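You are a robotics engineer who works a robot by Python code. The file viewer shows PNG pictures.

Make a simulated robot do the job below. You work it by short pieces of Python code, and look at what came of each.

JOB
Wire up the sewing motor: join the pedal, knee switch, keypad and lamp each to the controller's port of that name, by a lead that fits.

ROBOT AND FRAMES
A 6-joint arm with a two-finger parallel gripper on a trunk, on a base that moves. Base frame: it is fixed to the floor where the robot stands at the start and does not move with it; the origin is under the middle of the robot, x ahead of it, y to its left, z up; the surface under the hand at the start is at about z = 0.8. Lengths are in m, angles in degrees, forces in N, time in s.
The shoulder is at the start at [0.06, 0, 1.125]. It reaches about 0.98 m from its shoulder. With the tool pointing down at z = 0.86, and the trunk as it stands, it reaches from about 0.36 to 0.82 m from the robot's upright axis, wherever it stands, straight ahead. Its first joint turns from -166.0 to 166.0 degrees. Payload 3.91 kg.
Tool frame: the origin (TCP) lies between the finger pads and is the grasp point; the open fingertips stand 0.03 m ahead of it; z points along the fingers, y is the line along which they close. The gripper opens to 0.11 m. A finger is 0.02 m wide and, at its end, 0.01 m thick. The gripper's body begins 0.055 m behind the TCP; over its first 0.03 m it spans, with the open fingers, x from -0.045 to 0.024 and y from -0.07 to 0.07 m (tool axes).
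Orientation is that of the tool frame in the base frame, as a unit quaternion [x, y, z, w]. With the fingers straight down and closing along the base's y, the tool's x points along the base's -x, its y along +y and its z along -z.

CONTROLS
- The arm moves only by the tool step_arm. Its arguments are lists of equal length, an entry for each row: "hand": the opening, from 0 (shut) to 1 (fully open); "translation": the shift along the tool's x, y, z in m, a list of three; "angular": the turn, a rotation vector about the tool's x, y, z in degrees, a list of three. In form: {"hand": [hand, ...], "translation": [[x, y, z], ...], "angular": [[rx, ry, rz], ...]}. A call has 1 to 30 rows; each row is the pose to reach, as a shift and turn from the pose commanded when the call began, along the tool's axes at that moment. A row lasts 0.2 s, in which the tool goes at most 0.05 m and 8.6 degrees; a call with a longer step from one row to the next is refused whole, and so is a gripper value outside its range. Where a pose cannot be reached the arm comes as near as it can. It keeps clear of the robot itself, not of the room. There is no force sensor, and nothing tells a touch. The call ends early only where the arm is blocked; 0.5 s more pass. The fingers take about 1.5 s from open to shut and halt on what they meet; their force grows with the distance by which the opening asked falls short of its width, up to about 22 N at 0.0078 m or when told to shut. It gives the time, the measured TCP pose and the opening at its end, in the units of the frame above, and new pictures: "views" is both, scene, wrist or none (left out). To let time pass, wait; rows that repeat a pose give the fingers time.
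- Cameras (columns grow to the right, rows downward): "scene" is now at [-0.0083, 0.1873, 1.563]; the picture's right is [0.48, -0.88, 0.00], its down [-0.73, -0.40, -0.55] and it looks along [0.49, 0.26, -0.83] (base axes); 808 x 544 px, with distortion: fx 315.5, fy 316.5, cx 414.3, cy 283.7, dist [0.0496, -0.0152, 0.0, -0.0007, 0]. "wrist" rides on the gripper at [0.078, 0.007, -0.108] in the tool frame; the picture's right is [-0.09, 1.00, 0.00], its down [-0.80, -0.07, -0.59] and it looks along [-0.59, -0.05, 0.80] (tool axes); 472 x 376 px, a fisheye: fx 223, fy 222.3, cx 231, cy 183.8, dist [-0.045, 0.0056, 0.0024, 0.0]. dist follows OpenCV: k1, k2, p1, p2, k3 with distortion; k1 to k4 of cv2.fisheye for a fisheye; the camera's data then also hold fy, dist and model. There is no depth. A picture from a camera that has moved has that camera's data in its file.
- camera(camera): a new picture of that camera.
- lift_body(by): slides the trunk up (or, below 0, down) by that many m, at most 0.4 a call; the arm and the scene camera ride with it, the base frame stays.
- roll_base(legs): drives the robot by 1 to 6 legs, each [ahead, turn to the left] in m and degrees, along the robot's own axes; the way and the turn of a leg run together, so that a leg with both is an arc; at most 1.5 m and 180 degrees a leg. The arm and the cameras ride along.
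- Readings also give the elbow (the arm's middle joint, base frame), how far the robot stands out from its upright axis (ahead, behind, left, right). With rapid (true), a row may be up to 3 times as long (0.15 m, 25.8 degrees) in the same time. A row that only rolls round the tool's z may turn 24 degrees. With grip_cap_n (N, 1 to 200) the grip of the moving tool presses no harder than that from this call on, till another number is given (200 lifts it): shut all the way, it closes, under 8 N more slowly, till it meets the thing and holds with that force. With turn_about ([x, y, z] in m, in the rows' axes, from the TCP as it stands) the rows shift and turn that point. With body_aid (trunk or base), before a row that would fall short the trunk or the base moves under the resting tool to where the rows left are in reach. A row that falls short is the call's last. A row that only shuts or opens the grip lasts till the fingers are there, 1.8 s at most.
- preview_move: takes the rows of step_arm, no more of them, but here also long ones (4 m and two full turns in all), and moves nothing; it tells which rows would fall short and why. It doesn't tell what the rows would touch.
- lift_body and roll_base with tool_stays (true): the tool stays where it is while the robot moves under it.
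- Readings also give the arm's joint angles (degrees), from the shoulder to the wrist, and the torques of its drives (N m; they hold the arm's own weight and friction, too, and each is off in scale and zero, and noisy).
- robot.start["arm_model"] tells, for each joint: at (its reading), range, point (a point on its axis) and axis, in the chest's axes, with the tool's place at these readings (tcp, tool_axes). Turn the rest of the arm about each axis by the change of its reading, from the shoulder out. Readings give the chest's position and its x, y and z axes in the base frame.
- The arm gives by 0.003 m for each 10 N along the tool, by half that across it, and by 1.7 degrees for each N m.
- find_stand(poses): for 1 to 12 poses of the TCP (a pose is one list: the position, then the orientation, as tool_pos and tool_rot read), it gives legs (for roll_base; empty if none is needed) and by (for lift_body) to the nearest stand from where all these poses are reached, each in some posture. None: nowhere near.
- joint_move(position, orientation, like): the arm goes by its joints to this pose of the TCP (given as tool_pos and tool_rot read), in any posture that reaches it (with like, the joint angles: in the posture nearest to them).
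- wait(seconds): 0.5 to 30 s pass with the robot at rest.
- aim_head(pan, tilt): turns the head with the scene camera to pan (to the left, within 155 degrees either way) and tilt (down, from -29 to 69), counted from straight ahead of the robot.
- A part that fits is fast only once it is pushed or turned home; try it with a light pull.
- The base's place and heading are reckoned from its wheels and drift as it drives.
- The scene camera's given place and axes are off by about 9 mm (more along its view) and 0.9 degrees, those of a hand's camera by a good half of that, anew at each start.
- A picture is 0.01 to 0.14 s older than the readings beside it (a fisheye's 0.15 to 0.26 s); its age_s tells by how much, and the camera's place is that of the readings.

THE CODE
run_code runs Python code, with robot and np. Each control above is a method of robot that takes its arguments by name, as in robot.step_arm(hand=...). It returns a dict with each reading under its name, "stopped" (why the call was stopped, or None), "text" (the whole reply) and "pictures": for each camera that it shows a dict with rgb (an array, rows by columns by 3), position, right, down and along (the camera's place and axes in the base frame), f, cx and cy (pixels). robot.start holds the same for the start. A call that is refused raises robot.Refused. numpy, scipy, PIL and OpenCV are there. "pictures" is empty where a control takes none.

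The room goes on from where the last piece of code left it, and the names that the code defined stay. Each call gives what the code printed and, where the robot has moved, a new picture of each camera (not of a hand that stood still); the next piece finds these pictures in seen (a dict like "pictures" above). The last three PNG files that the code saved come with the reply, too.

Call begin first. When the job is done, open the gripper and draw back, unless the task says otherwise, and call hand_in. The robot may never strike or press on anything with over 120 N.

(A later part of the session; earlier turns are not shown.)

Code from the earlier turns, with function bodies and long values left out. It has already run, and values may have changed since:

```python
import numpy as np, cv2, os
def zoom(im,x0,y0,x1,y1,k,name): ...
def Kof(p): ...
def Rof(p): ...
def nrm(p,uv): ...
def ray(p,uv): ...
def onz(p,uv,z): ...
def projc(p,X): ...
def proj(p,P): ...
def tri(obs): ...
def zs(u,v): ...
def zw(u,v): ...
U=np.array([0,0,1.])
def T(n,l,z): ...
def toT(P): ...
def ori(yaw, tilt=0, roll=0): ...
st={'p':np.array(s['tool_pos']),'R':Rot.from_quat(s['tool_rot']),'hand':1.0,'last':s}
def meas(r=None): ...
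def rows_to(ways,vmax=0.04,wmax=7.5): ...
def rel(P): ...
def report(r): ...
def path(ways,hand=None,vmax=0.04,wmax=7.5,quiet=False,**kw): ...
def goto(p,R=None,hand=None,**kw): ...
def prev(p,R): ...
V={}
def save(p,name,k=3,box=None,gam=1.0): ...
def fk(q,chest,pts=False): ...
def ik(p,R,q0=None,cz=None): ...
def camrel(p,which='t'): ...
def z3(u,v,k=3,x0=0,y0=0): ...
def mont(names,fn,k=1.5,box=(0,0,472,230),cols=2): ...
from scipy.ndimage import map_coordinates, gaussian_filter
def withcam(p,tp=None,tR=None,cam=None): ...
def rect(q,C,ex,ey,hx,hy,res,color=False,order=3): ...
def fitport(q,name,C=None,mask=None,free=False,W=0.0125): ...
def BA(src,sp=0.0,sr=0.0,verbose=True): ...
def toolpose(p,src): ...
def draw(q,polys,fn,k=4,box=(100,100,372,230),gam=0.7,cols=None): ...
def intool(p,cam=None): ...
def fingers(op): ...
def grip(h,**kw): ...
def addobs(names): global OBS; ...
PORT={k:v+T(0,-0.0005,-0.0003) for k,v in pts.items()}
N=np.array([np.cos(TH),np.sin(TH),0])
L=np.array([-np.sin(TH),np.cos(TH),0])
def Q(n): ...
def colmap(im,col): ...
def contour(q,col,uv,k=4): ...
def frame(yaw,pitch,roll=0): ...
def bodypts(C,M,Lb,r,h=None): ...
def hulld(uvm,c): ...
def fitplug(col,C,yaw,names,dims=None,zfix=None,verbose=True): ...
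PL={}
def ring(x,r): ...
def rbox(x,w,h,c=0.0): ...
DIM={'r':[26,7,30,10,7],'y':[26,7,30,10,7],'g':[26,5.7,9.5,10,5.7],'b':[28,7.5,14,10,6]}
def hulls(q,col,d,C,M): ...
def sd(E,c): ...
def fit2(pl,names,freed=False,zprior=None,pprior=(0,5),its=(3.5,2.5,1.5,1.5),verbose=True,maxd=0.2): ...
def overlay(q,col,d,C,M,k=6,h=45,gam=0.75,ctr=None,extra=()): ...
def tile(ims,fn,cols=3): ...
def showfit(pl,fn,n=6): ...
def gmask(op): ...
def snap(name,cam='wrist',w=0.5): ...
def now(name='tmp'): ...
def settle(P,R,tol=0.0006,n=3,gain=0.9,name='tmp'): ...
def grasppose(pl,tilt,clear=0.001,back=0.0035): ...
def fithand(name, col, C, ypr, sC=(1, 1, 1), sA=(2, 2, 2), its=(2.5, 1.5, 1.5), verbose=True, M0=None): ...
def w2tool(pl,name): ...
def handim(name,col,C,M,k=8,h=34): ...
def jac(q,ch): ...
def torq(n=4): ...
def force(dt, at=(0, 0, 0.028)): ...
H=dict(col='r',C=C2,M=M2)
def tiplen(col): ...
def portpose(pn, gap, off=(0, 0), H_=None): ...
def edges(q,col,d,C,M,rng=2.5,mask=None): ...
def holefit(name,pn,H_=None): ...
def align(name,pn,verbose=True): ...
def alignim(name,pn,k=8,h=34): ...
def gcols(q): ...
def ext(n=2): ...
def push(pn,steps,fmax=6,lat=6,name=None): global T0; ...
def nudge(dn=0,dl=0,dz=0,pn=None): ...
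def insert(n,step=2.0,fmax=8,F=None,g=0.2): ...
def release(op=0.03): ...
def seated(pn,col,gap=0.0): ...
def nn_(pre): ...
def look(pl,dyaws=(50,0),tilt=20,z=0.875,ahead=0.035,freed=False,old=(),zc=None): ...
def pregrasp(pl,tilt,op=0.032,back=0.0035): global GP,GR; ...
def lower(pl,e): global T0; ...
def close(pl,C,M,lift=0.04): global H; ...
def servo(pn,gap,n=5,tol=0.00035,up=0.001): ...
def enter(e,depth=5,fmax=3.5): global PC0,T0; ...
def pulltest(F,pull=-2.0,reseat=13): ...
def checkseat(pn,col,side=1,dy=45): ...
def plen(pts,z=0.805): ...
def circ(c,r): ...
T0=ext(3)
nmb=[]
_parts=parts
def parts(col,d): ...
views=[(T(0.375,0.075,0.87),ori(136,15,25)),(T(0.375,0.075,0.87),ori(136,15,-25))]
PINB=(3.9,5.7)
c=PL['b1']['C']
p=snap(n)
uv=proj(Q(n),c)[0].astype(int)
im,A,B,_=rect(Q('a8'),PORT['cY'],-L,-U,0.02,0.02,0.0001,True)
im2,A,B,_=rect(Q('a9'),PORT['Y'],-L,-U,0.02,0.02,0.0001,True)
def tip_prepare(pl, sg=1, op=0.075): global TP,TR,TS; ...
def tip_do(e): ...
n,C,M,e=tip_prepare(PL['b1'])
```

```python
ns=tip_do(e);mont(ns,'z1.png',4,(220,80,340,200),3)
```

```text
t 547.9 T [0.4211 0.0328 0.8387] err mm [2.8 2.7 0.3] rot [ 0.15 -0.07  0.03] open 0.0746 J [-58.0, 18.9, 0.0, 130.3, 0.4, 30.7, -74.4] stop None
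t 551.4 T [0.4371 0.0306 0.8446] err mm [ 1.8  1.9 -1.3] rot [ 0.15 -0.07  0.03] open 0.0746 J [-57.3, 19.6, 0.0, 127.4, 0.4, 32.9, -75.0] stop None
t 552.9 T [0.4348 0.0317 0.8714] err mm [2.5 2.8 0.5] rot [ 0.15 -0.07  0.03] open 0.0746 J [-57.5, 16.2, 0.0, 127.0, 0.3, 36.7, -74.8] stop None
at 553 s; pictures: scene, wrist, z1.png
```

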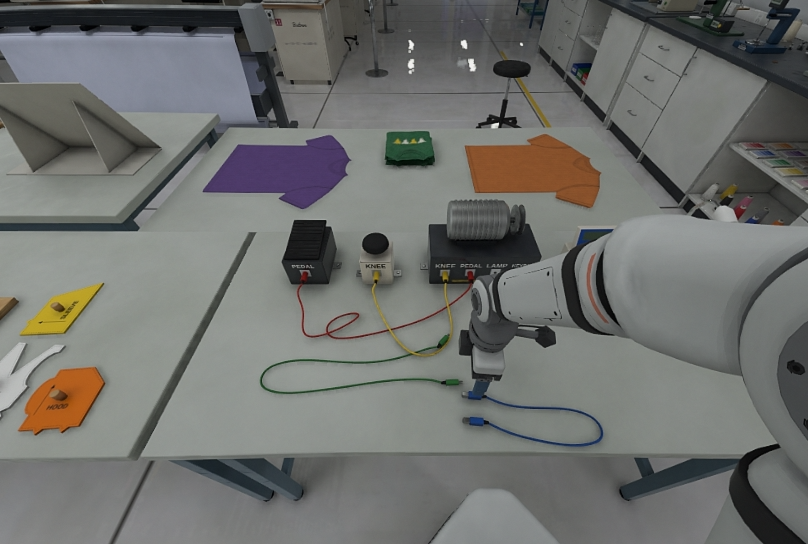

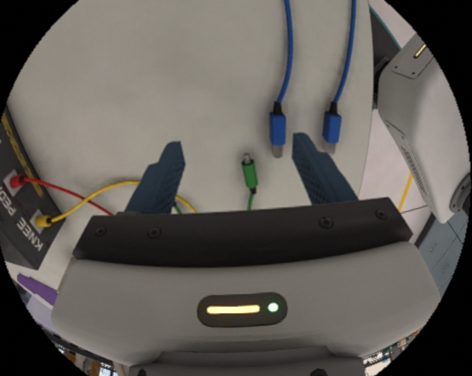

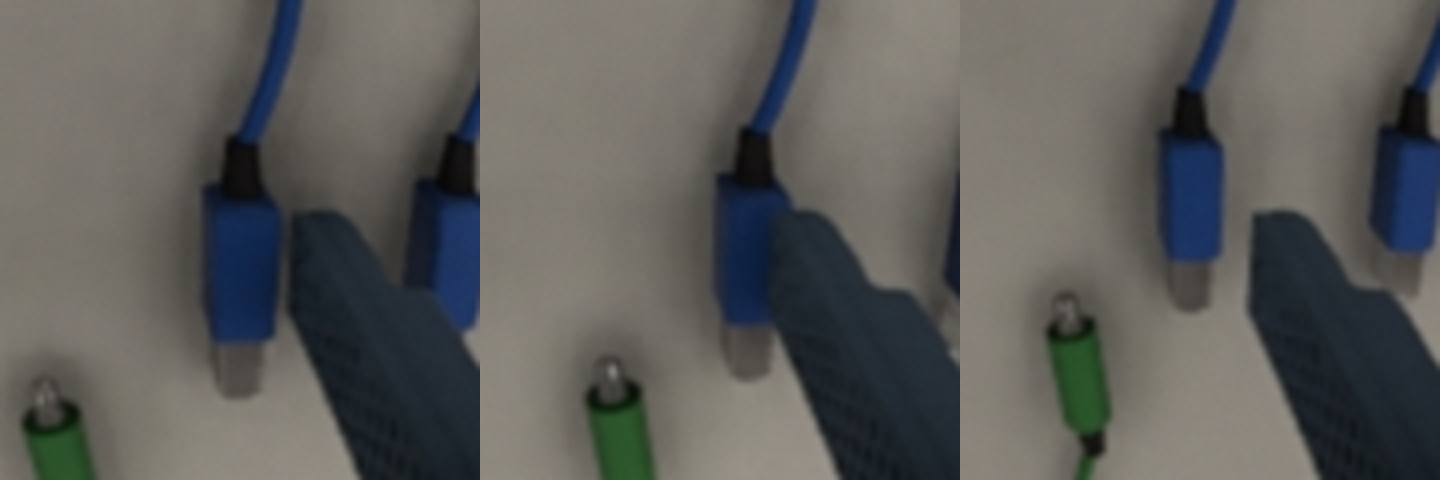

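```python
def refind(pl,n,shift=(0,0,0),sC=(5,5,.3)):
    pl=dict(pl);pl['C']=pl['C']+np.array(shift);C,M=w2tool(pl,n);C,M=fithand(n,pl['col'],C,M,sC,(5,.2,.5),its=(5,3.5,2.5,1.5,1.5))
    a,Ra=toolpose(V[n],'m');z=pl['C'][2];pl['C']=a+Ra.apply(C);pl['C'][2]=z;ax=Ra.apply(M[:,0]);pl['yaw']=np.degrees(np.arctan2(ax[1],ax[0]));print(toT(pl['C']),pl['yaw']);return pl,C,M
b1,C,M=refind(PL['b1'],ns[-1],N*0.011)
def topgrip(pl,op=0.026):
    R=ori(pl['yaw'],0);P=pl['C'].copy();P[2]=0.8365
    goto(P+U*0.035,R,hand=op/0.11,quiet=True);grip(op/0.11)
    goto(P+U*0.012,R,vmax=0.012,quiet=True);n=nn_('g');snap(n)
    C,M=w2tool(pl,n);print((C*1e3).round(1));C,M=fithand(n,'b',C,M,(1.5,1.5,.5),(1,.2,.5),its=(3.5,2.5,1.5,1.5))
    e=R.apply(C-R.inv().apply(pl['C']-st['p']))*[1,1,.5];print('corr',(toT(e)*1e3).round(1))
    goto(P+e,vmax=0.005,quiet=True);n=nn_('g');snap(n);C,M=w2tool(pl,n);C,M=fithand(n,'b',C,M,(1.5,1.5,.5),(1,.2,.5),its=(3.5,2.5,1.5,1.5))
    return [handim(n,'b',C,M,7)]+close(pl,C,M,0.03)
tile(topgrip(b1),'z1.png')
for rl in (50,-50):
    R=ori(50,0,rl);P=T(0.52,-0.24,0.815)-R.apply(H['C']);q,er=ik(P,R,[-30,30,0,100,rl,50,-rl]);print(rl,q,er,toT(fk(q,np.array([0,0,.976]),True)[2][5]))
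```

```text
inhand t_45 C [-0.4 33.2 61.3] axis yaw -0.6 tilt 0.3 delta [-0.55  0.76 -0.48 -0.62 -0.06  0.04] n [54, 18, 25] rms 0.79
[0.4017 0.0351 0.8102] 131.45175260727882
[ 2.8  1.5 38. ]
inhand g_46 C [ 2.5  1.5 39.3] axis yaw 0.3 tilt 0.3 delta [ 0.29 -0.05 -1.3   0.42 -0.05 -0.45] n [66, 21, 27] rms 0.92
corr [-1.7 -2.4 -0.5]
inhand g_47 C [ 0.9  0.7 26.3] axis yaw 0.2 tilt 0.1 delta [ 0.56  1.25 -0.6   0.29  0.04 -0.26] n [56, 18, 28] rms 0.67
opening 0.011
inhand g_48 C [-0.1 -0.  26.8] axis yaw -0.1 tilt 1.9 delta [ 0.99 -0.05 -0.55 -0.32 -1.83 -1.66] n [13, 20, 27] rms 1.19
opening 0.011
inhand g_49 C [-0.2 -0.  26.9] axis yaw -0.0 tilt 2.1 delta [ 0.07  0.04 -0.09  0.07 -0.2   0.2 ] n [14, 20, 27] rms 0.93
50 [ -9.  50.   0.  86.  36.  83. -58.] 0.0 [ 0.5274 -0.4199  0.9646]
-50 [-44.  36.   0. 117. -74.  53.  56.] 0.0 [ 0.5078 -0.066   0.9651]
at 560 s; pictures: scene, wrist, z1.png
```

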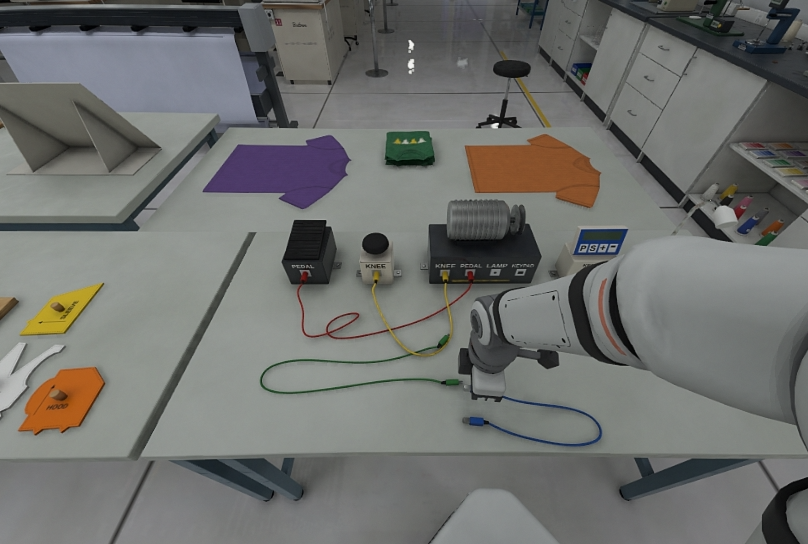

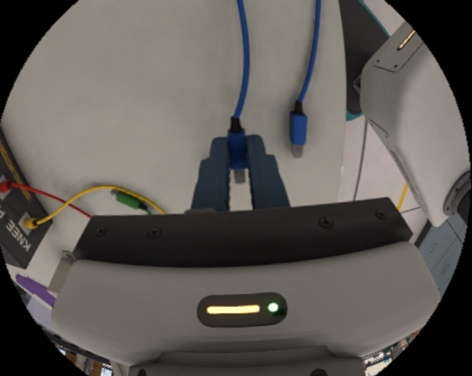

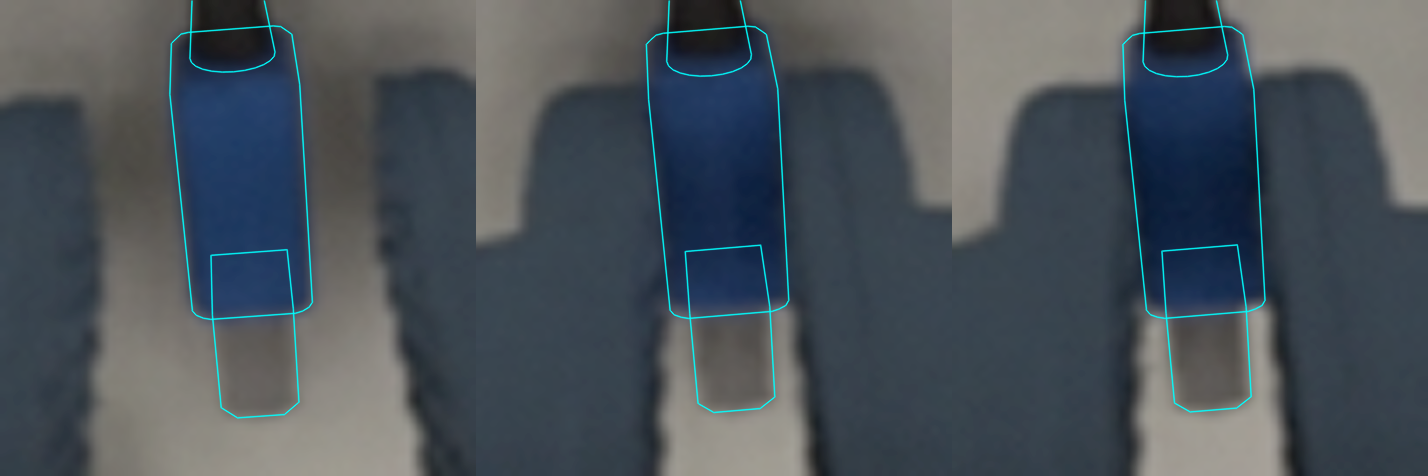

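```python
def rolldown(nl,yaw,rl):
    global T0
    R=ori(yaw,0,rl);P=T(nl[0],nl[1],0.8)-R.apply(H['C']);P[2]=0.875
    goto(P,R,vmax=0.02,wmax=5);P[2]=0.845;goto(P,R,vmax=0.01,quiet=True);T0=ext(3)
    for i in range(16):
        goto(st['p']-U*(0.003 if i<3 else 0.001),quiet=True);F=force(ext(2)-T0);print(st['p'][2].round(4),F.round(1))
        if F[2]<-1.5: break
path([(T(0.46,-0.06,0.875),ori(100,0)),(T(0.51,-0.2,0.88),ori(50,0,10))],vmax=0.02,wmax=5)
rolldown((0.52,-0.24),50,50)
```

```text
t 564.3 T [ 0.5109 -0.198   0.8797] err mm [ 0.9  2.  -0.3] rot [-0.18 -0.17  0.13] open 0.011 J [-24.9, 27.3, 0.0, 107.1, 11.8, 50.3, -33.3] stop None
t 566.3 T [ 0.5228 -0.2591  0.8754] err mm [1.8 1.5 0.4] rot [ 0.25 -0.38  0.12] open 0.011 J [-9.5, 46.2, 0.0, 85.7, 35.9, 86.7, -55.7] stop None
0.842 [-0.   0.  -0.1]
0.839 [ 0.   0.1 -0.2]
0.836 [-0.   0.1 -0.1]
0.835 [-0.1 -0.  -0. ]
0.834 [-0.1  0.  -0.1]
0.833 [-0.   0.  -0.1]
0.832 [ 0.   0.  -0.1]
0.831 [ 0.1 -0.4 -1.5]
at 581 s; pictures: scene, wrist
```

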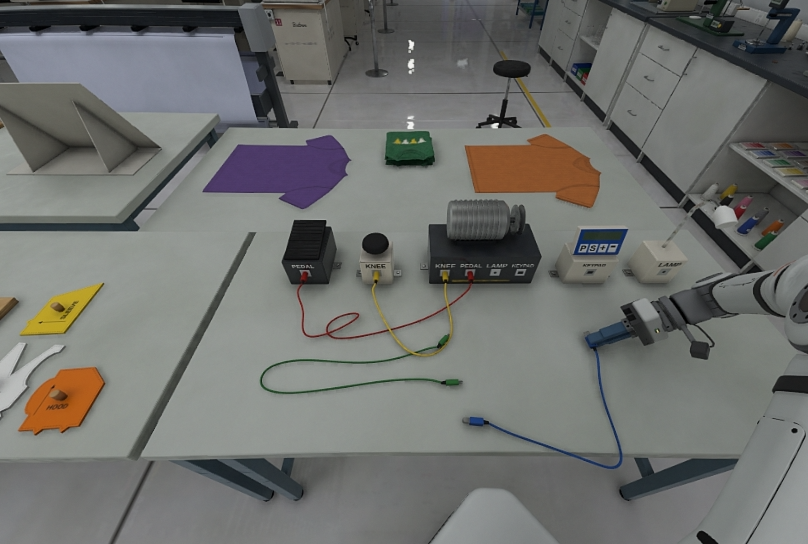

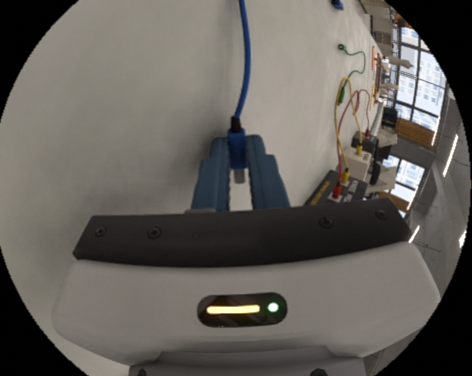

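```python
path([(st['p']+U*0.005,st['R']),(st['p']+U*0.005+N*0.04,st['R']),(st['p']+U*0.0017+N*0.04,st['R'])],vmax=0.008)
def layflat():
    a,Ra=now();c=a+Ra.apply(H['C']);ns=[]
    grip(0.0158/0.11);n=nn_('t');snap(n);ns.append(n);print(force(ext(2)-T0))
    away=-st['R'].apply([0,0,1])*[1,1,0];away/=np.linalg.norm(away)
    goto(st['p']+away*0.008+U*0.001,vmax=0.002,quiet=True);n=nn_('t');snap(n);ns.append(n)
    goto(st['p']+away*0.016+U*0.006,vmax=0.003,quiet=True);n=nn_('t');snap(n);ns.append(n)
    goto(st['p']+away*0.01+U*0.04,vmax=0.01,quiet=True)
    return c,ns
c,ns=layflat();mont(ns,'z1.png',4,(180,90,300,210),3)
```

```text
t 582.3 T [ 0.5635 -0.2592  0.8315] err mm [ 2.5  1.4 -1.2] rot [ 0.21 -0.2   0.09] open 0.011 J [-11.7, 54.0, 0.0, 77.6, 37.2, 85.9, -54.2] stop None
[ 0.3015 -2.4038 -3.8423]
at 590 s; pictures: scene, wrist, z1.png
```

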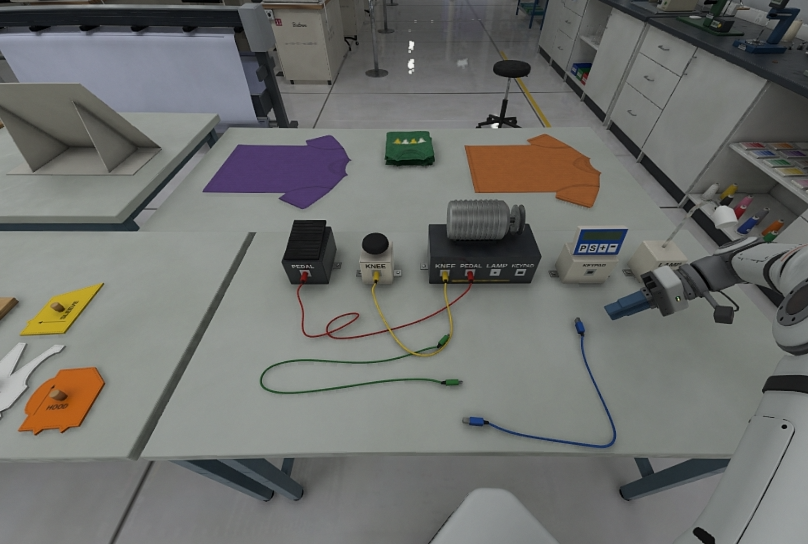

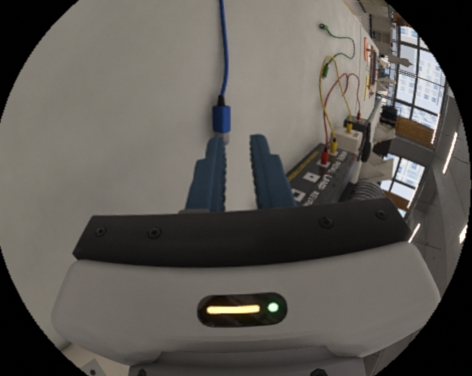

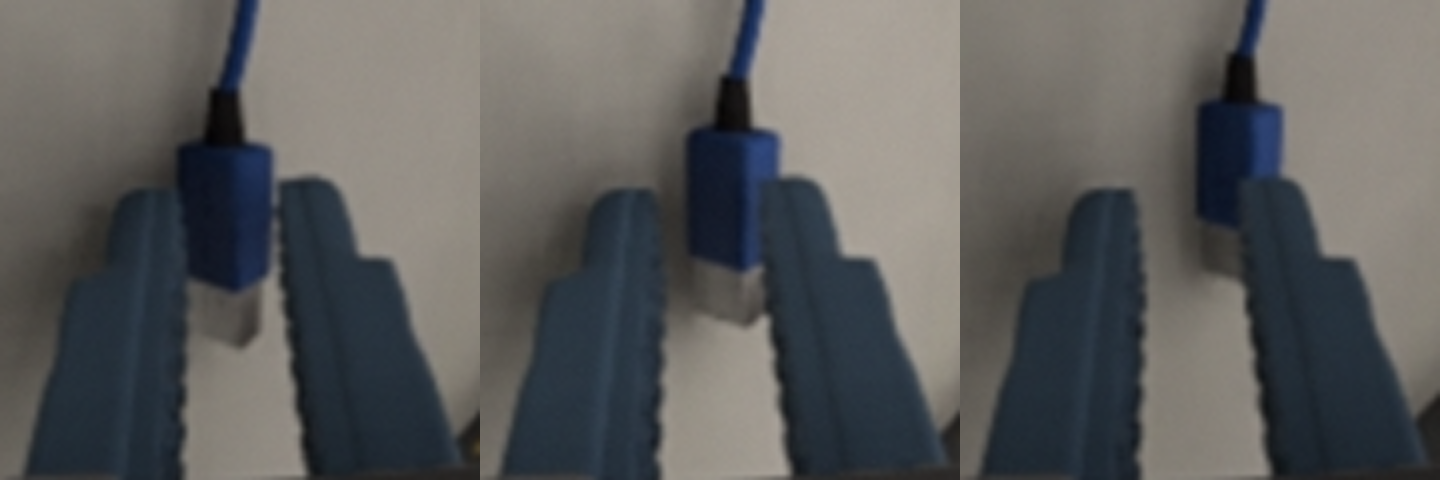

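```python
def setblue(flat):
    global PINB
    DIM['b']=[24.5,7.2,13.6,10,5.75] if flat else [24.5,5.75,13.6,10,7.2];PINB=(5.7,3.9) if flat else (3.9,5.7)
b1=dict(col='b',C=onz(seen['scene'],(580,328.5),0.809)[0],yaw=50,pitch=0,dims=DIM['b']);print(toT(b1['C']))
goto(T(0.57,-0.24,0.89),ori(50,10),quiet=True);grip(1.0)
nm=look(b1,(-60,0))
for flat in (0,1):
    setblue(flat);pl=fit2(b1,nm,zprior=(0.8087 if flat else 0.8102,0.0005),pprior=(0,1),its=(6,4,2.5,1.5,1.5));showfit(pl,'z%d.png'%flat)
```

```text
[ 0.5567 -0.2321  0.809 ]
b [ 0.5615 -0.2296  0.8103] ypr [42.8 -0.5 -0.7] dims [24.5   5.75 13.6  10.    7.2 ] rms 0.72 ['v_53', 'v_54'] shift 0.5
b [ 0.5641 -0.231   0.8019] ypr [43.2  0.1  0.2] dims [24.5   6.7  13.6  10.    5.75] rms 3.99 ['v_53', 'v_54'] shift 4.5
at 599 s; pictures: scene, wrist, z0.png, z1.png
```

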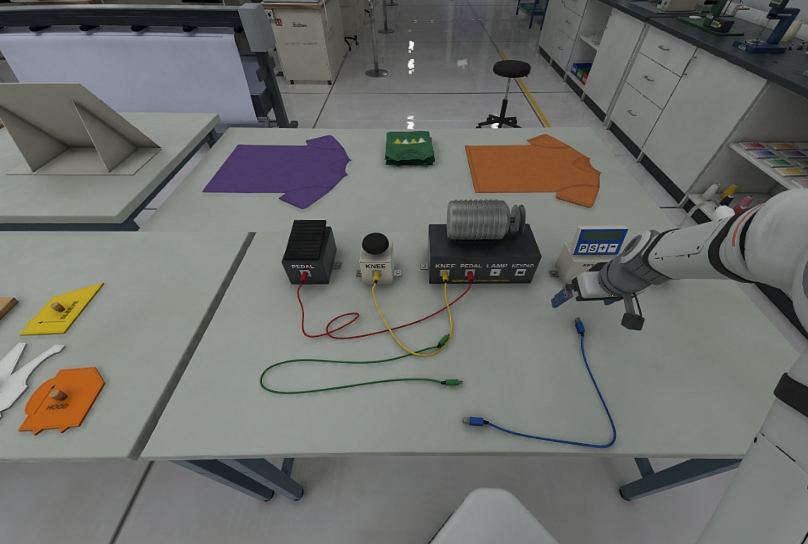

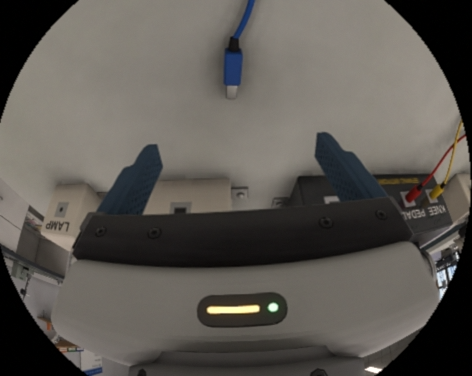

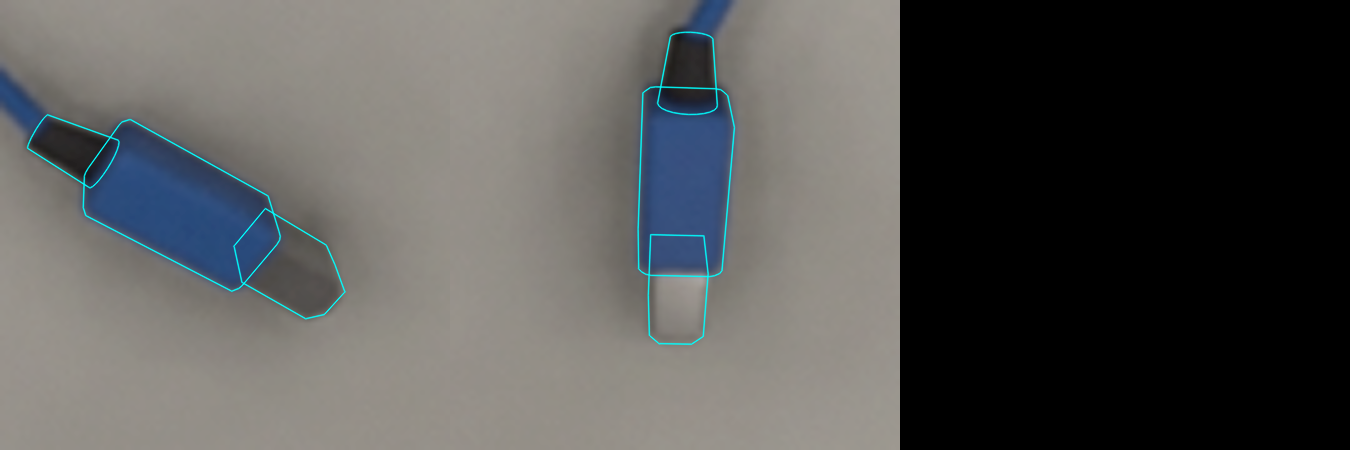

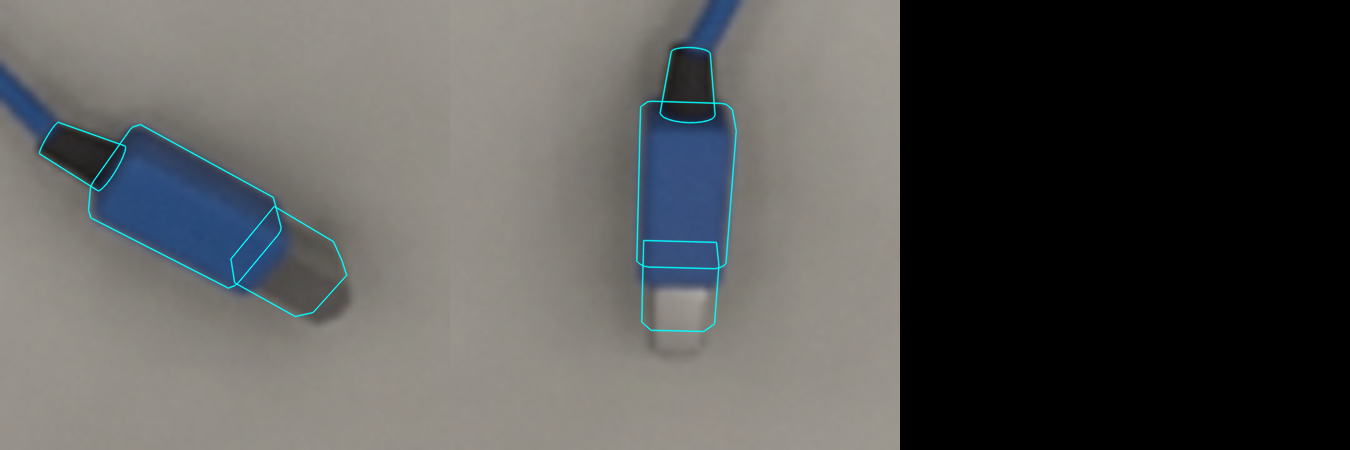

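```python
setblue(0);b1=fit2(b1,nm,zprior=(0.8102,0.0005),pprior=(0,1),its=(6,4,2.5,1.5,1.5));b1['pitch']=0;b1['roll']=0
def topgrip(pl,op=0.026,z=0.8415):
    R=ori(pl['yaw'],0);P=pl['C'].copy();P[2]=z
    goto(P+U*0.035,R,hand=op/0.11,quiet=True);grip(op/0.11)
    goto(P+U*0.008,R,vmax=0.012,quiet=True);n=nn_('g');snap(n)
    C,M=w2tool(pl,n);print((C*1e3).round(1));C,M=fithand(n,'b',C,M,(1.5,1.5,.5),(1,.2,.5),its=(3.5,2.5,1.5,1.5))
    e=R.apply(C-R.inv().apply(pl['C']-st['p']))*[1,1,.5];print('corr',(toT(e)*1e3).round(1))
    goto(P+e,vmax=0.004,quiet=True)
    for i in range(3):
        n=nn_('g');snap(n);C,M=w2tool(pl,n);C,M=fithand(n,'b',C,M,(1.5,1.5,.7),(1,.2,.5),its=(3.5,2.5,1.5,1.5))
        dz=0.0318-C[2]
        if abs(dz)<0.0006 or i==2: break
        goto(st['p']+U*dz*0.8,quiet=True)
    return [handim(n,'b',C,M,7)]+close(pl,C,M,0.03)
tile(topgrip(b1),'z1.png')
rolldown((0.56,-0.235),48,52)
p=snap(nn_('t'));save(p,'z2.png',6,(170,90,310,210),0.7)
```

```text
b [ 0.5615 -0.2296  0.8103] ypr [42.8 -0.5 -0.7] dims [24.5   5.75 13.6  10.    7.2 ] rms 0.72 ['v_53', 'v_54'] shift 0.5
[ 2.4 -1.8 40.4]
inhand g_55 C [ 2.5 -1.7 40.2] axis yaw -0.0 tilt -0.0 delta [-0.13  0.11  0.18  0.05  0.04 -0.26] n [67, 21, 21] rms 0.85
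corr [-2.7 -1.5 -0.5]
inhand g_56 C [ 0.7  0.8 30.5] axis yaw -0.1 tilt -0.2 delta [-0.71  0.26  0.22 -0.02  0.07 -0.3 ] n [70, 19, 23] rms 0.85
inhand g_57 C [-0.5  0.  33. ] axis yaw 0.3 tilt -0.0 delta [ 0.85 -0.08 -0.59  0.32  0.01 -0.1 ] n [68, 22, 23] rms 0.88
inhand g_58 C [-0.3  0.1 31.5] axis yaw 0.2 tilt -0.1 delta [-0.47  0.14 -0.54  0.22  0.03 -0.1 ] n [69, 22, 22] rms 0.89
opening 0.0111
inhand g_59 C [-0.4 -0.2 31.8] axis yaw -0.6 tilt -1.4 delta [ 0.11 -0.16 -0.34 -0.81  1.26 -0.47] n [16, 20, 18] rms 0.86
opening 0.0111
inhand g_60 C [-0.4 -0.  32.2] axis yaw -0.3 tilt -2.0 delta [ 0.01  0.14 -0.34  0.35  0.64 -0.37] n [17, 19, 26] rms 0.94
t 611.4 T [ 0.5618 -0.2584  0.876 ] err mm [1.6 1.9 1. ] rot [ 0.08 -0.09  0.3 ] open 0.0111 J [-11.1, 50.4, 0.0, 78.0, 39.0, 89.4, -51.3] stop None
0.842 [ 0.1  0.1 -0. ]
0.839 [-0.  0. -0.]
0.836 [-0.   0.   0.1]
0.835 [ 0.   0.2 -0.1]
0.834 [-0.  0.  0.]
0.833 [-0.   0.2 -0.2]
0.832 [ 0.   0.1 -0.1]
0.831 [ 0.1  0.2 -0.8]
0.83 [-2.4 -0.6 -3.7]
at 628 s; pictures: scene, wrist, z1.png, z2.png
```

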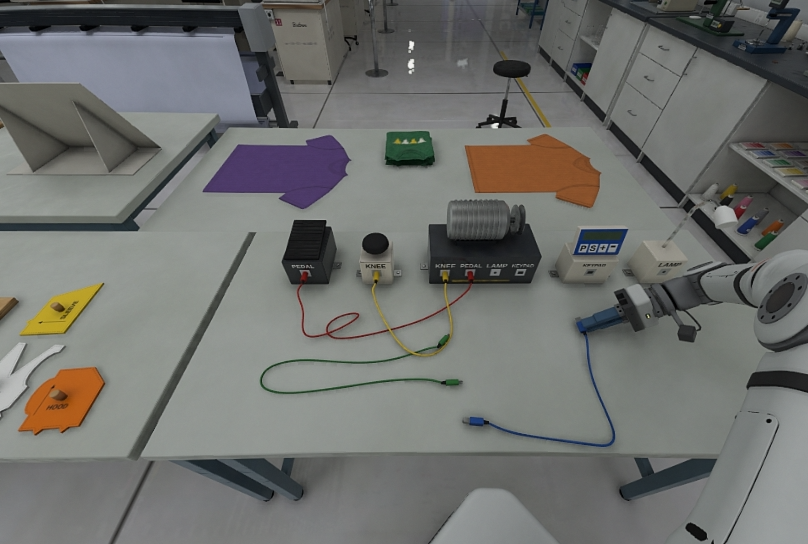

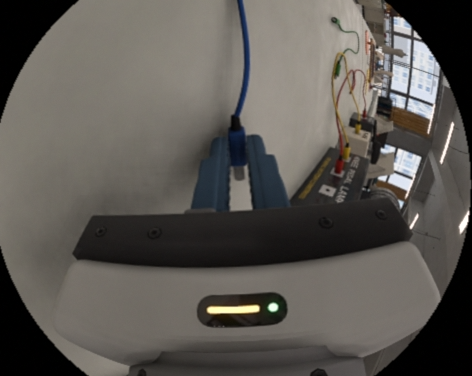

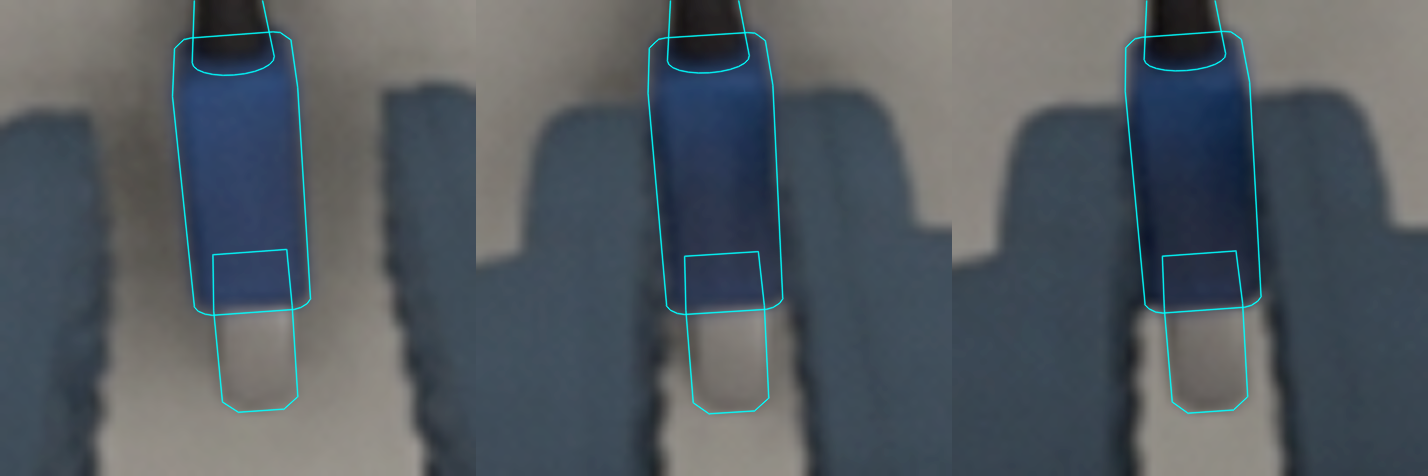

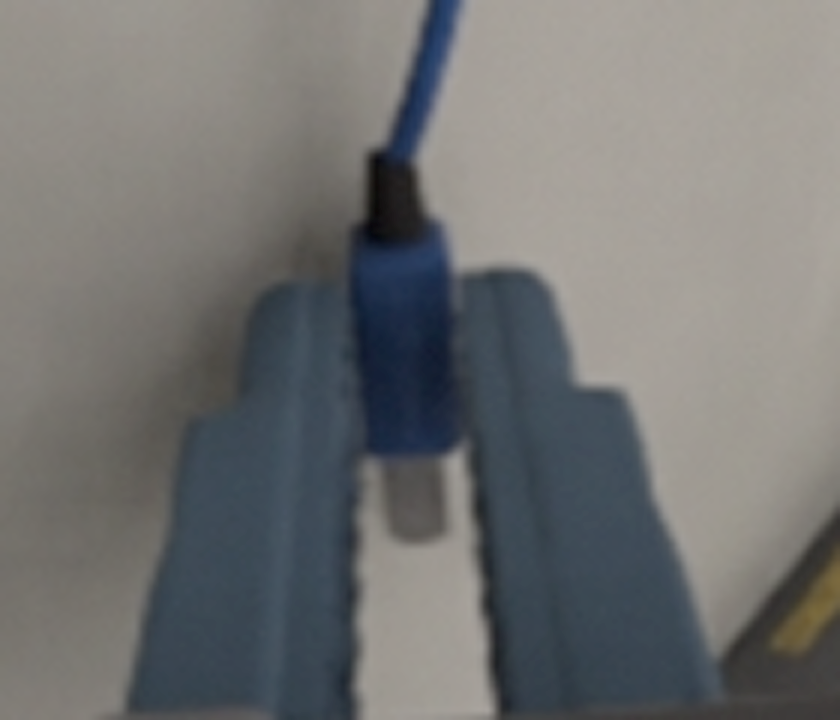

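```python
goto(st['p']+U*0.0012,quiet=True);print(force(ext(2)-T0))
c,ns=layflat();mont(ns,'z2.png',4,(180,90,300,210),3)
b1=dict(col='b',C=c*[1,1,0]+U*0.8087,yaw=48,pitch=0,dims=DIM['b'])
goto(T(0.57,-0.24,0.89),ori(50,10),quiet=True);grip(1.0)
nm=look(b1,(-60,0))
def blobs(n,col,minA=60):
    m=gaussian_filter(colmap(V[n]['rgb'],col),1)>({'b':30,'g':15}.get(col,30));m&=V[n]['mask']==0
    m=cv2.morphologyEx(m.astype(np.uint8),cv2.MORPH_OPEN,cv2.getStructuringElement(cv2.MORPH_ELLIPSE,(11,11)))
    k,lab,stt,cen=cv2.connectedComponentsWithStats(m);return [cen[i] for i in range(1,k) if stt[i,4]>minA]
print([toT(onz(Q(n),u,0.809)) for n in nm for u in blobs(n,'b')])
b1['C']=onz(Q(nm[0]),blobs(nm[0],'b')[0],0.809)[0]
for flat in (0,1):
    setblue(flat);pl=fit2(b1,nm,zprior=(0.8087 if flat else 0.8102,0.0005),pprior=(0,1),its=(6,4,2.5,1.5,1.5));showfit(pl,'z%d.png'%flat)
```

```text
[-1.3199  0.0059 -1.4566]
[ 0.0138 -3.0122 -5.4382]
[array([[ 0.5624, -0.2291,  0.809 ]]), array([[ 0.5624, -0.2281,  0.809 ]])]
b [ 0.5616 -0.2283  0.8093] ypr [40.7  0.  -0.2] dims [24.5   5.75 13.6  10.    7.2 ] rms 0.69 ['v_65', 'v_66'] shift 0.4
b [ 0.562  -0.2283  0.8085] ypr [41.7  2.8  3.3] dims [24.5   6.15 13.6  10.    5.75] rms 7.15 ['v_65', 'v_66'] shift 0.1
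at 646 s; pictures: scene, wrist, z2.png, z0.png, z1.png
```

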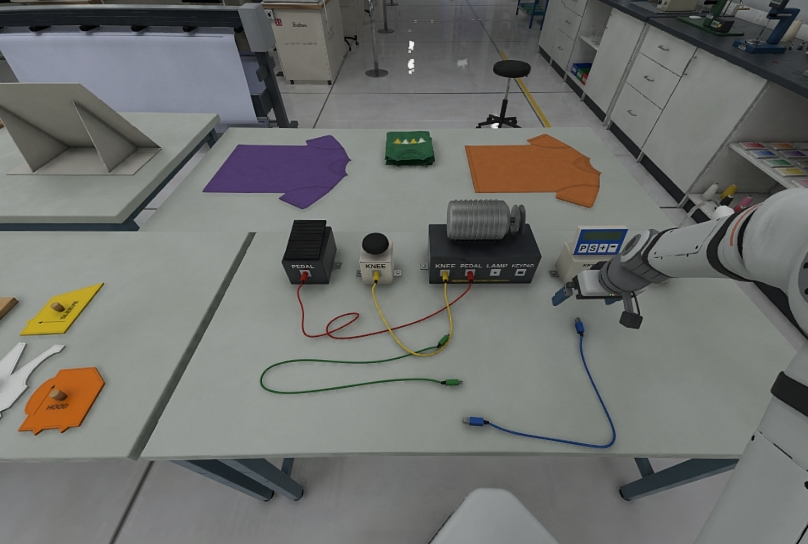

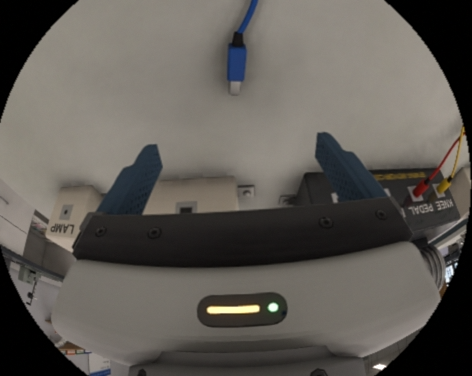

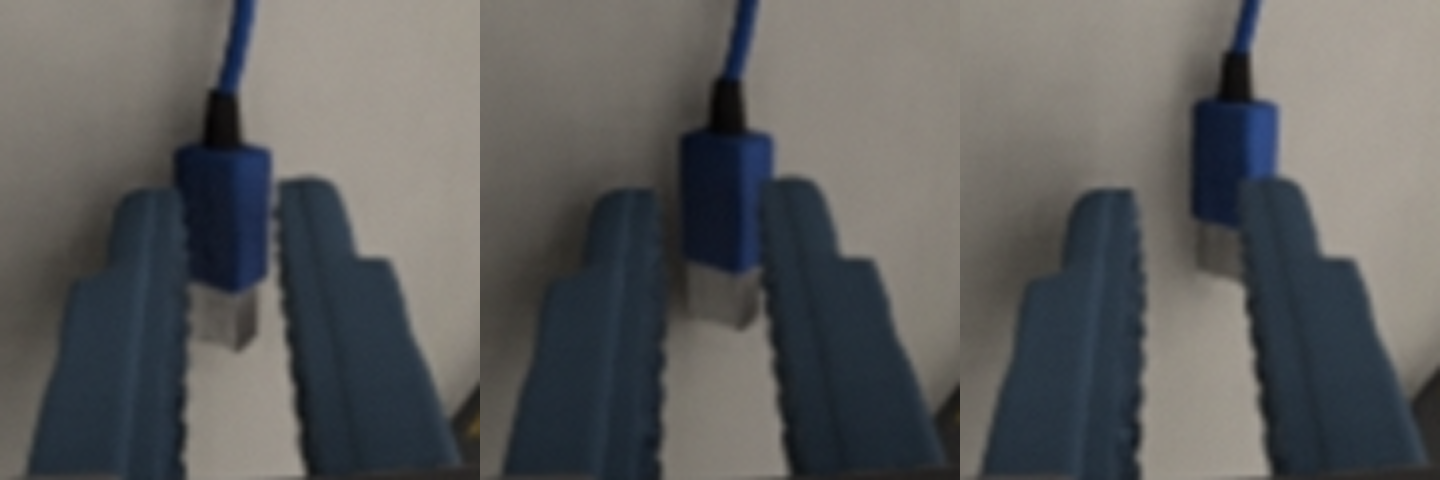

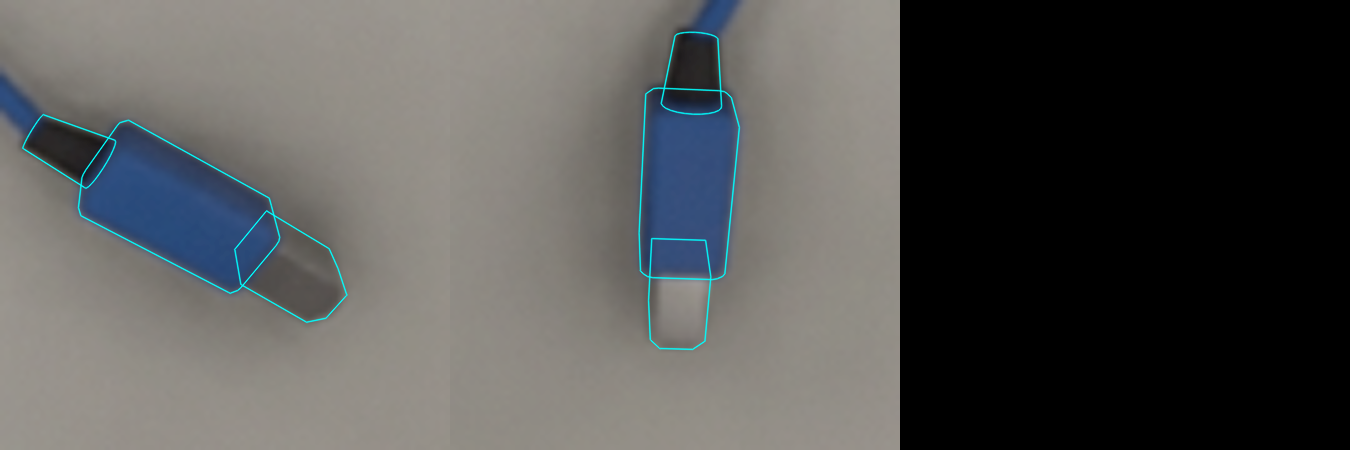

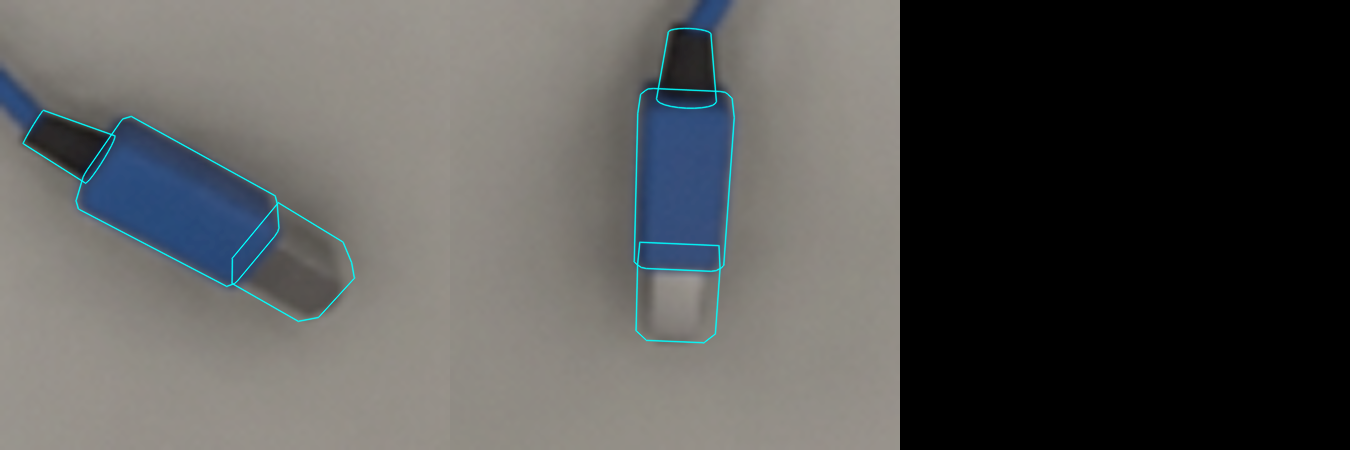

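```python
setblue(0);b1=fit2(b1,nm,zprior=(0.8102,0.0005),pprior=(0,1),its=(6,4,2.5,1.5,1.5));b1['pitch']=0;b1['roll']=0
tile(topgrip(b1),'z1.png')
R=ori(45,0,-52);P=T(0.56,-0.25,0.8)-R.apply(H['C']);P[2]=0.831;print(ik(P,R,[-40,36,0,110,-70,50,50]))
rolldown((0.56,-0.25),45,-52)
p=snap(nn_('t'));save(p,'z2.png',5,(150,0,330,210),0.7)
```

```text
b [ 0.5616 -0.2283  0.8093] ypr [40.7  0.  -0.2] dims [24.5   5.75 13.6  10.    7.2 ] rms 0.69 ['v_65', 'v_66'] shift 0.4
[ 3.3 -2.5 39.9]
inhand g_67 C [ 2.5 -2.7 39.9] axis yaw -0.4 tilt -0.1 delta [ 0.78 -0.22  0.05 -0.36  0.   -0.05] n [67, 21, 19] rms 0.81
corr [-2.8 -2.5  0.2]
inhand g_68 C [-0.8 -0.1 31.9] axis yaw -0.2 tilt -0.1 delta [ 0.2   0.06  0.15 -0.15 -0.01 -0.35] n [68, 22, 22] rms 0.95
opening 0.011
inhand g_69 C [-0.8  0.  32. ] axis yaw -0.2 tilt -0.5 delta [ 0.04  0.01 -0.11  0.02  0.44 -0.25] n [16, 22, 22] rms 1.16
opening 0.011
inhand g_70 C [-0.8 -0.  32.1] axis yaw -0.1 tilt -0.3 delta [ 0.03 -0.01 -0.14  0.03 -0.23 -0.36] n [16, 21, 25] rms 1.12
(array([-45.,  42.,   0., 106., -68.,  58.,  51.]), np.float64(0.0))
t 657.1 T [ 0.5614 -0.2227  0.8739] err mm [ 1.5  2.  -1.1] rot [-0.19  0.12 -0.15] open 0.011 J [-44.9, 37.2, 0.0, 105.5, -64.7, 60.8, 46.0] stop None
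0.842 [-0.   0.1 -0. ]
0.839 [-0. -0.  0.]
0.836 [ 0.1 -0.1 -0.1]
0.835 [-0.   0.1  0.2]
0.834 [-0.   0.1  0.1]
0.833 [0.  0.1 0.1]
0.832 [ 0.  -0.1 -0. ]
0.831 [ 0.2 -0.1 -0. ]
0.83 [ 0.4  0.2 -2.9]
at 673 s; pictures: scene, wrist, z1.png, z2.png
```

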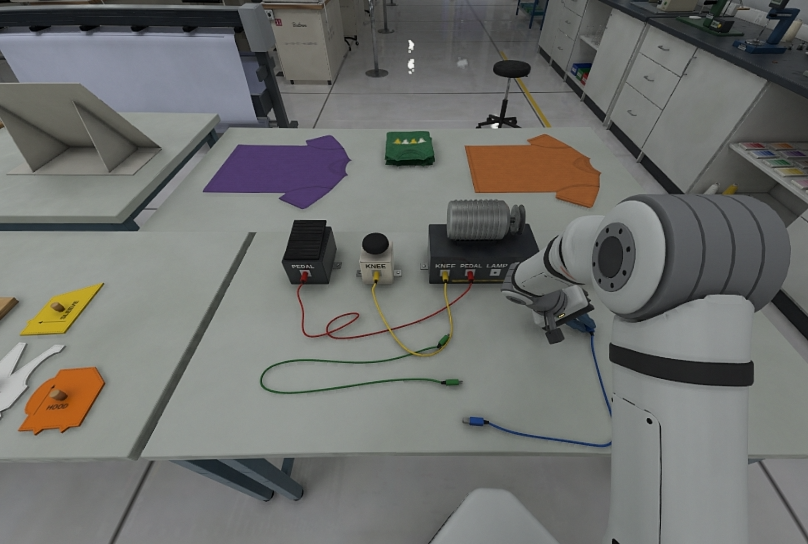

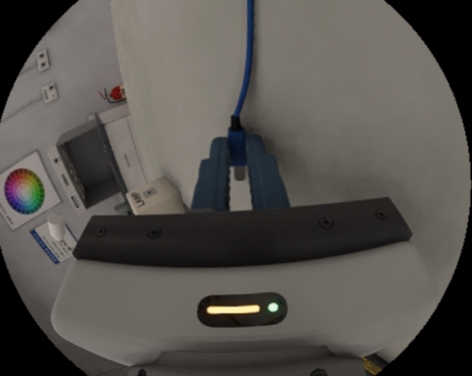

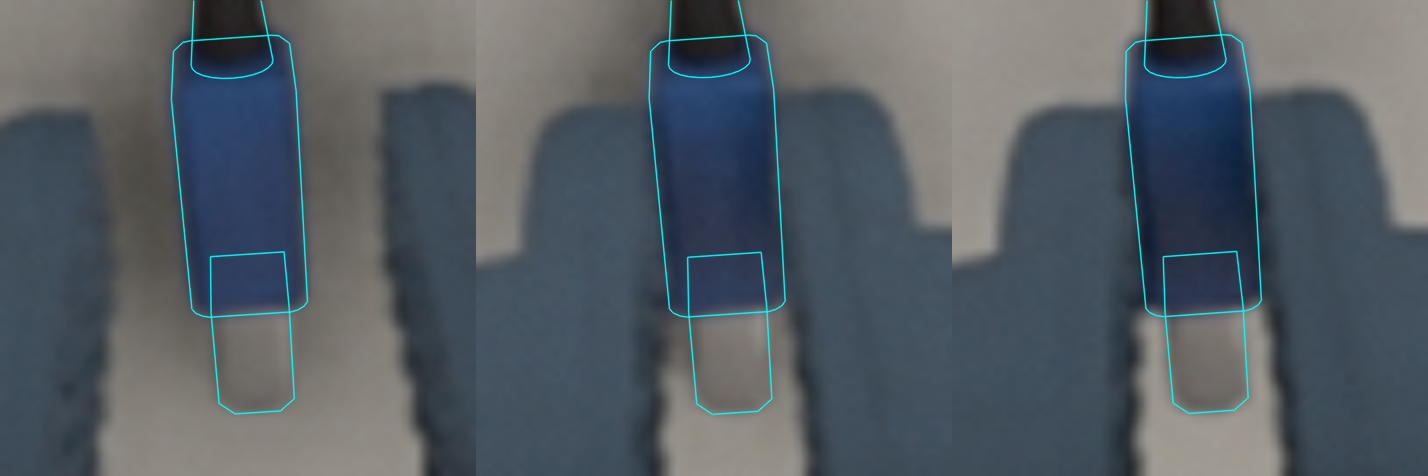

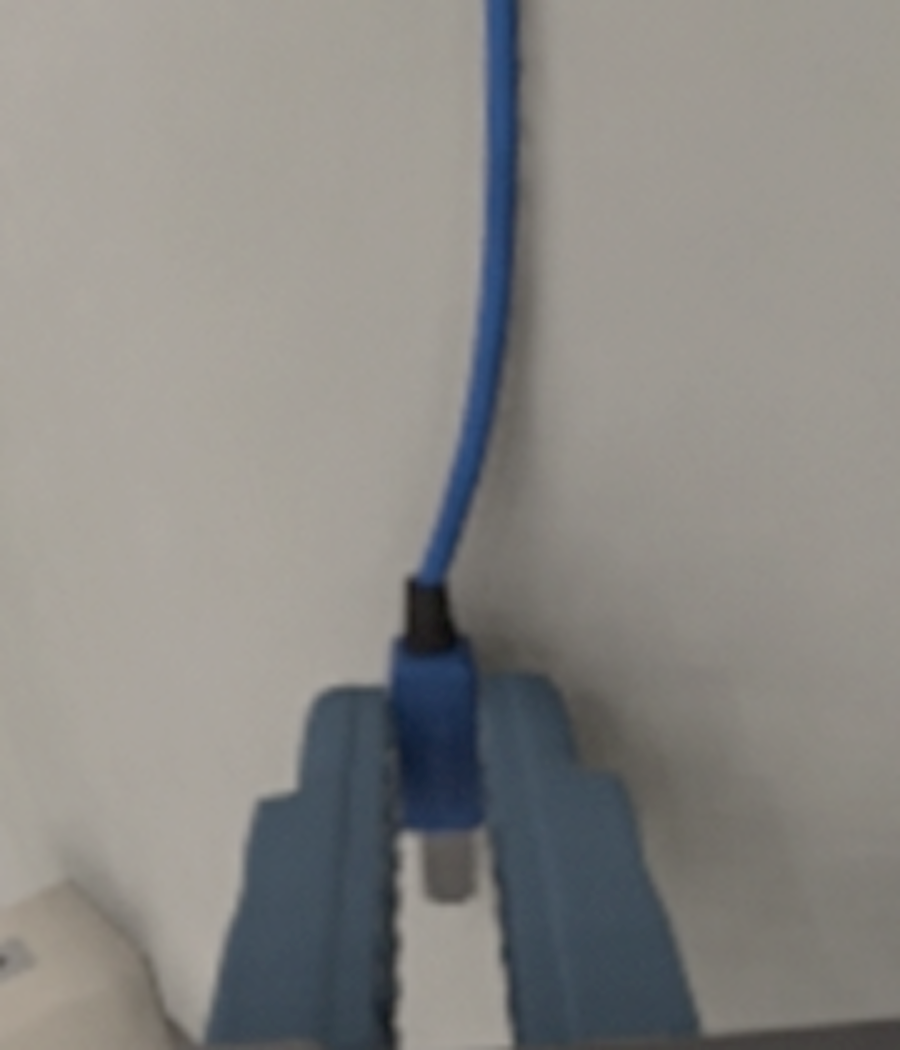

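```python
goto(st['p']+U*0.0012,quiet=True);print(force(ext(2)-T0))
c,ns=layflat();mont(ns,'z2.png',4,(180,90,300,210),3)
def which(pl):
    global nm
    P=pl['C']*[1,1,0]+U*0.89;goto(P,ori(pl['yaw'],10),quiet=True);grip(1.0)
    nm=look(pl,(-60,0))
    cs=[onz(Q(nm[0]),u,0.809)[0] for u in blobs(nm[0],'b')];pl=dict(pl);pl['C']=min(cs,key=lambda c:np.linalg.norm(c-pl['C']));out=[]
    for flat in (0,1):
        setblue(flat);out.append(fit2(pl,nm,zprior=(0.8087 if flat else 0.8102,0.0005),pprior=(0,1),its=(6,4,2.5,1.5,1.5)));showfit(out[-1],'z%d.png'%flat)
    return out
res=which(dict(col='b',C=c*[1,1,0]+U*0.8087,yaw=43,pitch=0,dims=DIM['b']))
```

```text
[ 0.1714  0.1354 -1.0105]
[ 0.4679  3.3028 -5.0752]
b [ 0.5591 -0.2556  0.8095] ypr [39.  -0.2  0.3] dims [24.5   5.75 13.6  10.    7.2 ] rms 0.78 ['v_75', 'v_76'] shift 0.1
b [ 0.5597 -0.2558  0.8085] ypr [40.6  2.5 -0.9] dims [24.5   6.39 13.6  10.    5.75] rms 5.5 ['v_75', 'v_76'] shift 0.4
at 691 s; pictures: scene, wrist, z2.png, z0.png, z1.png
```

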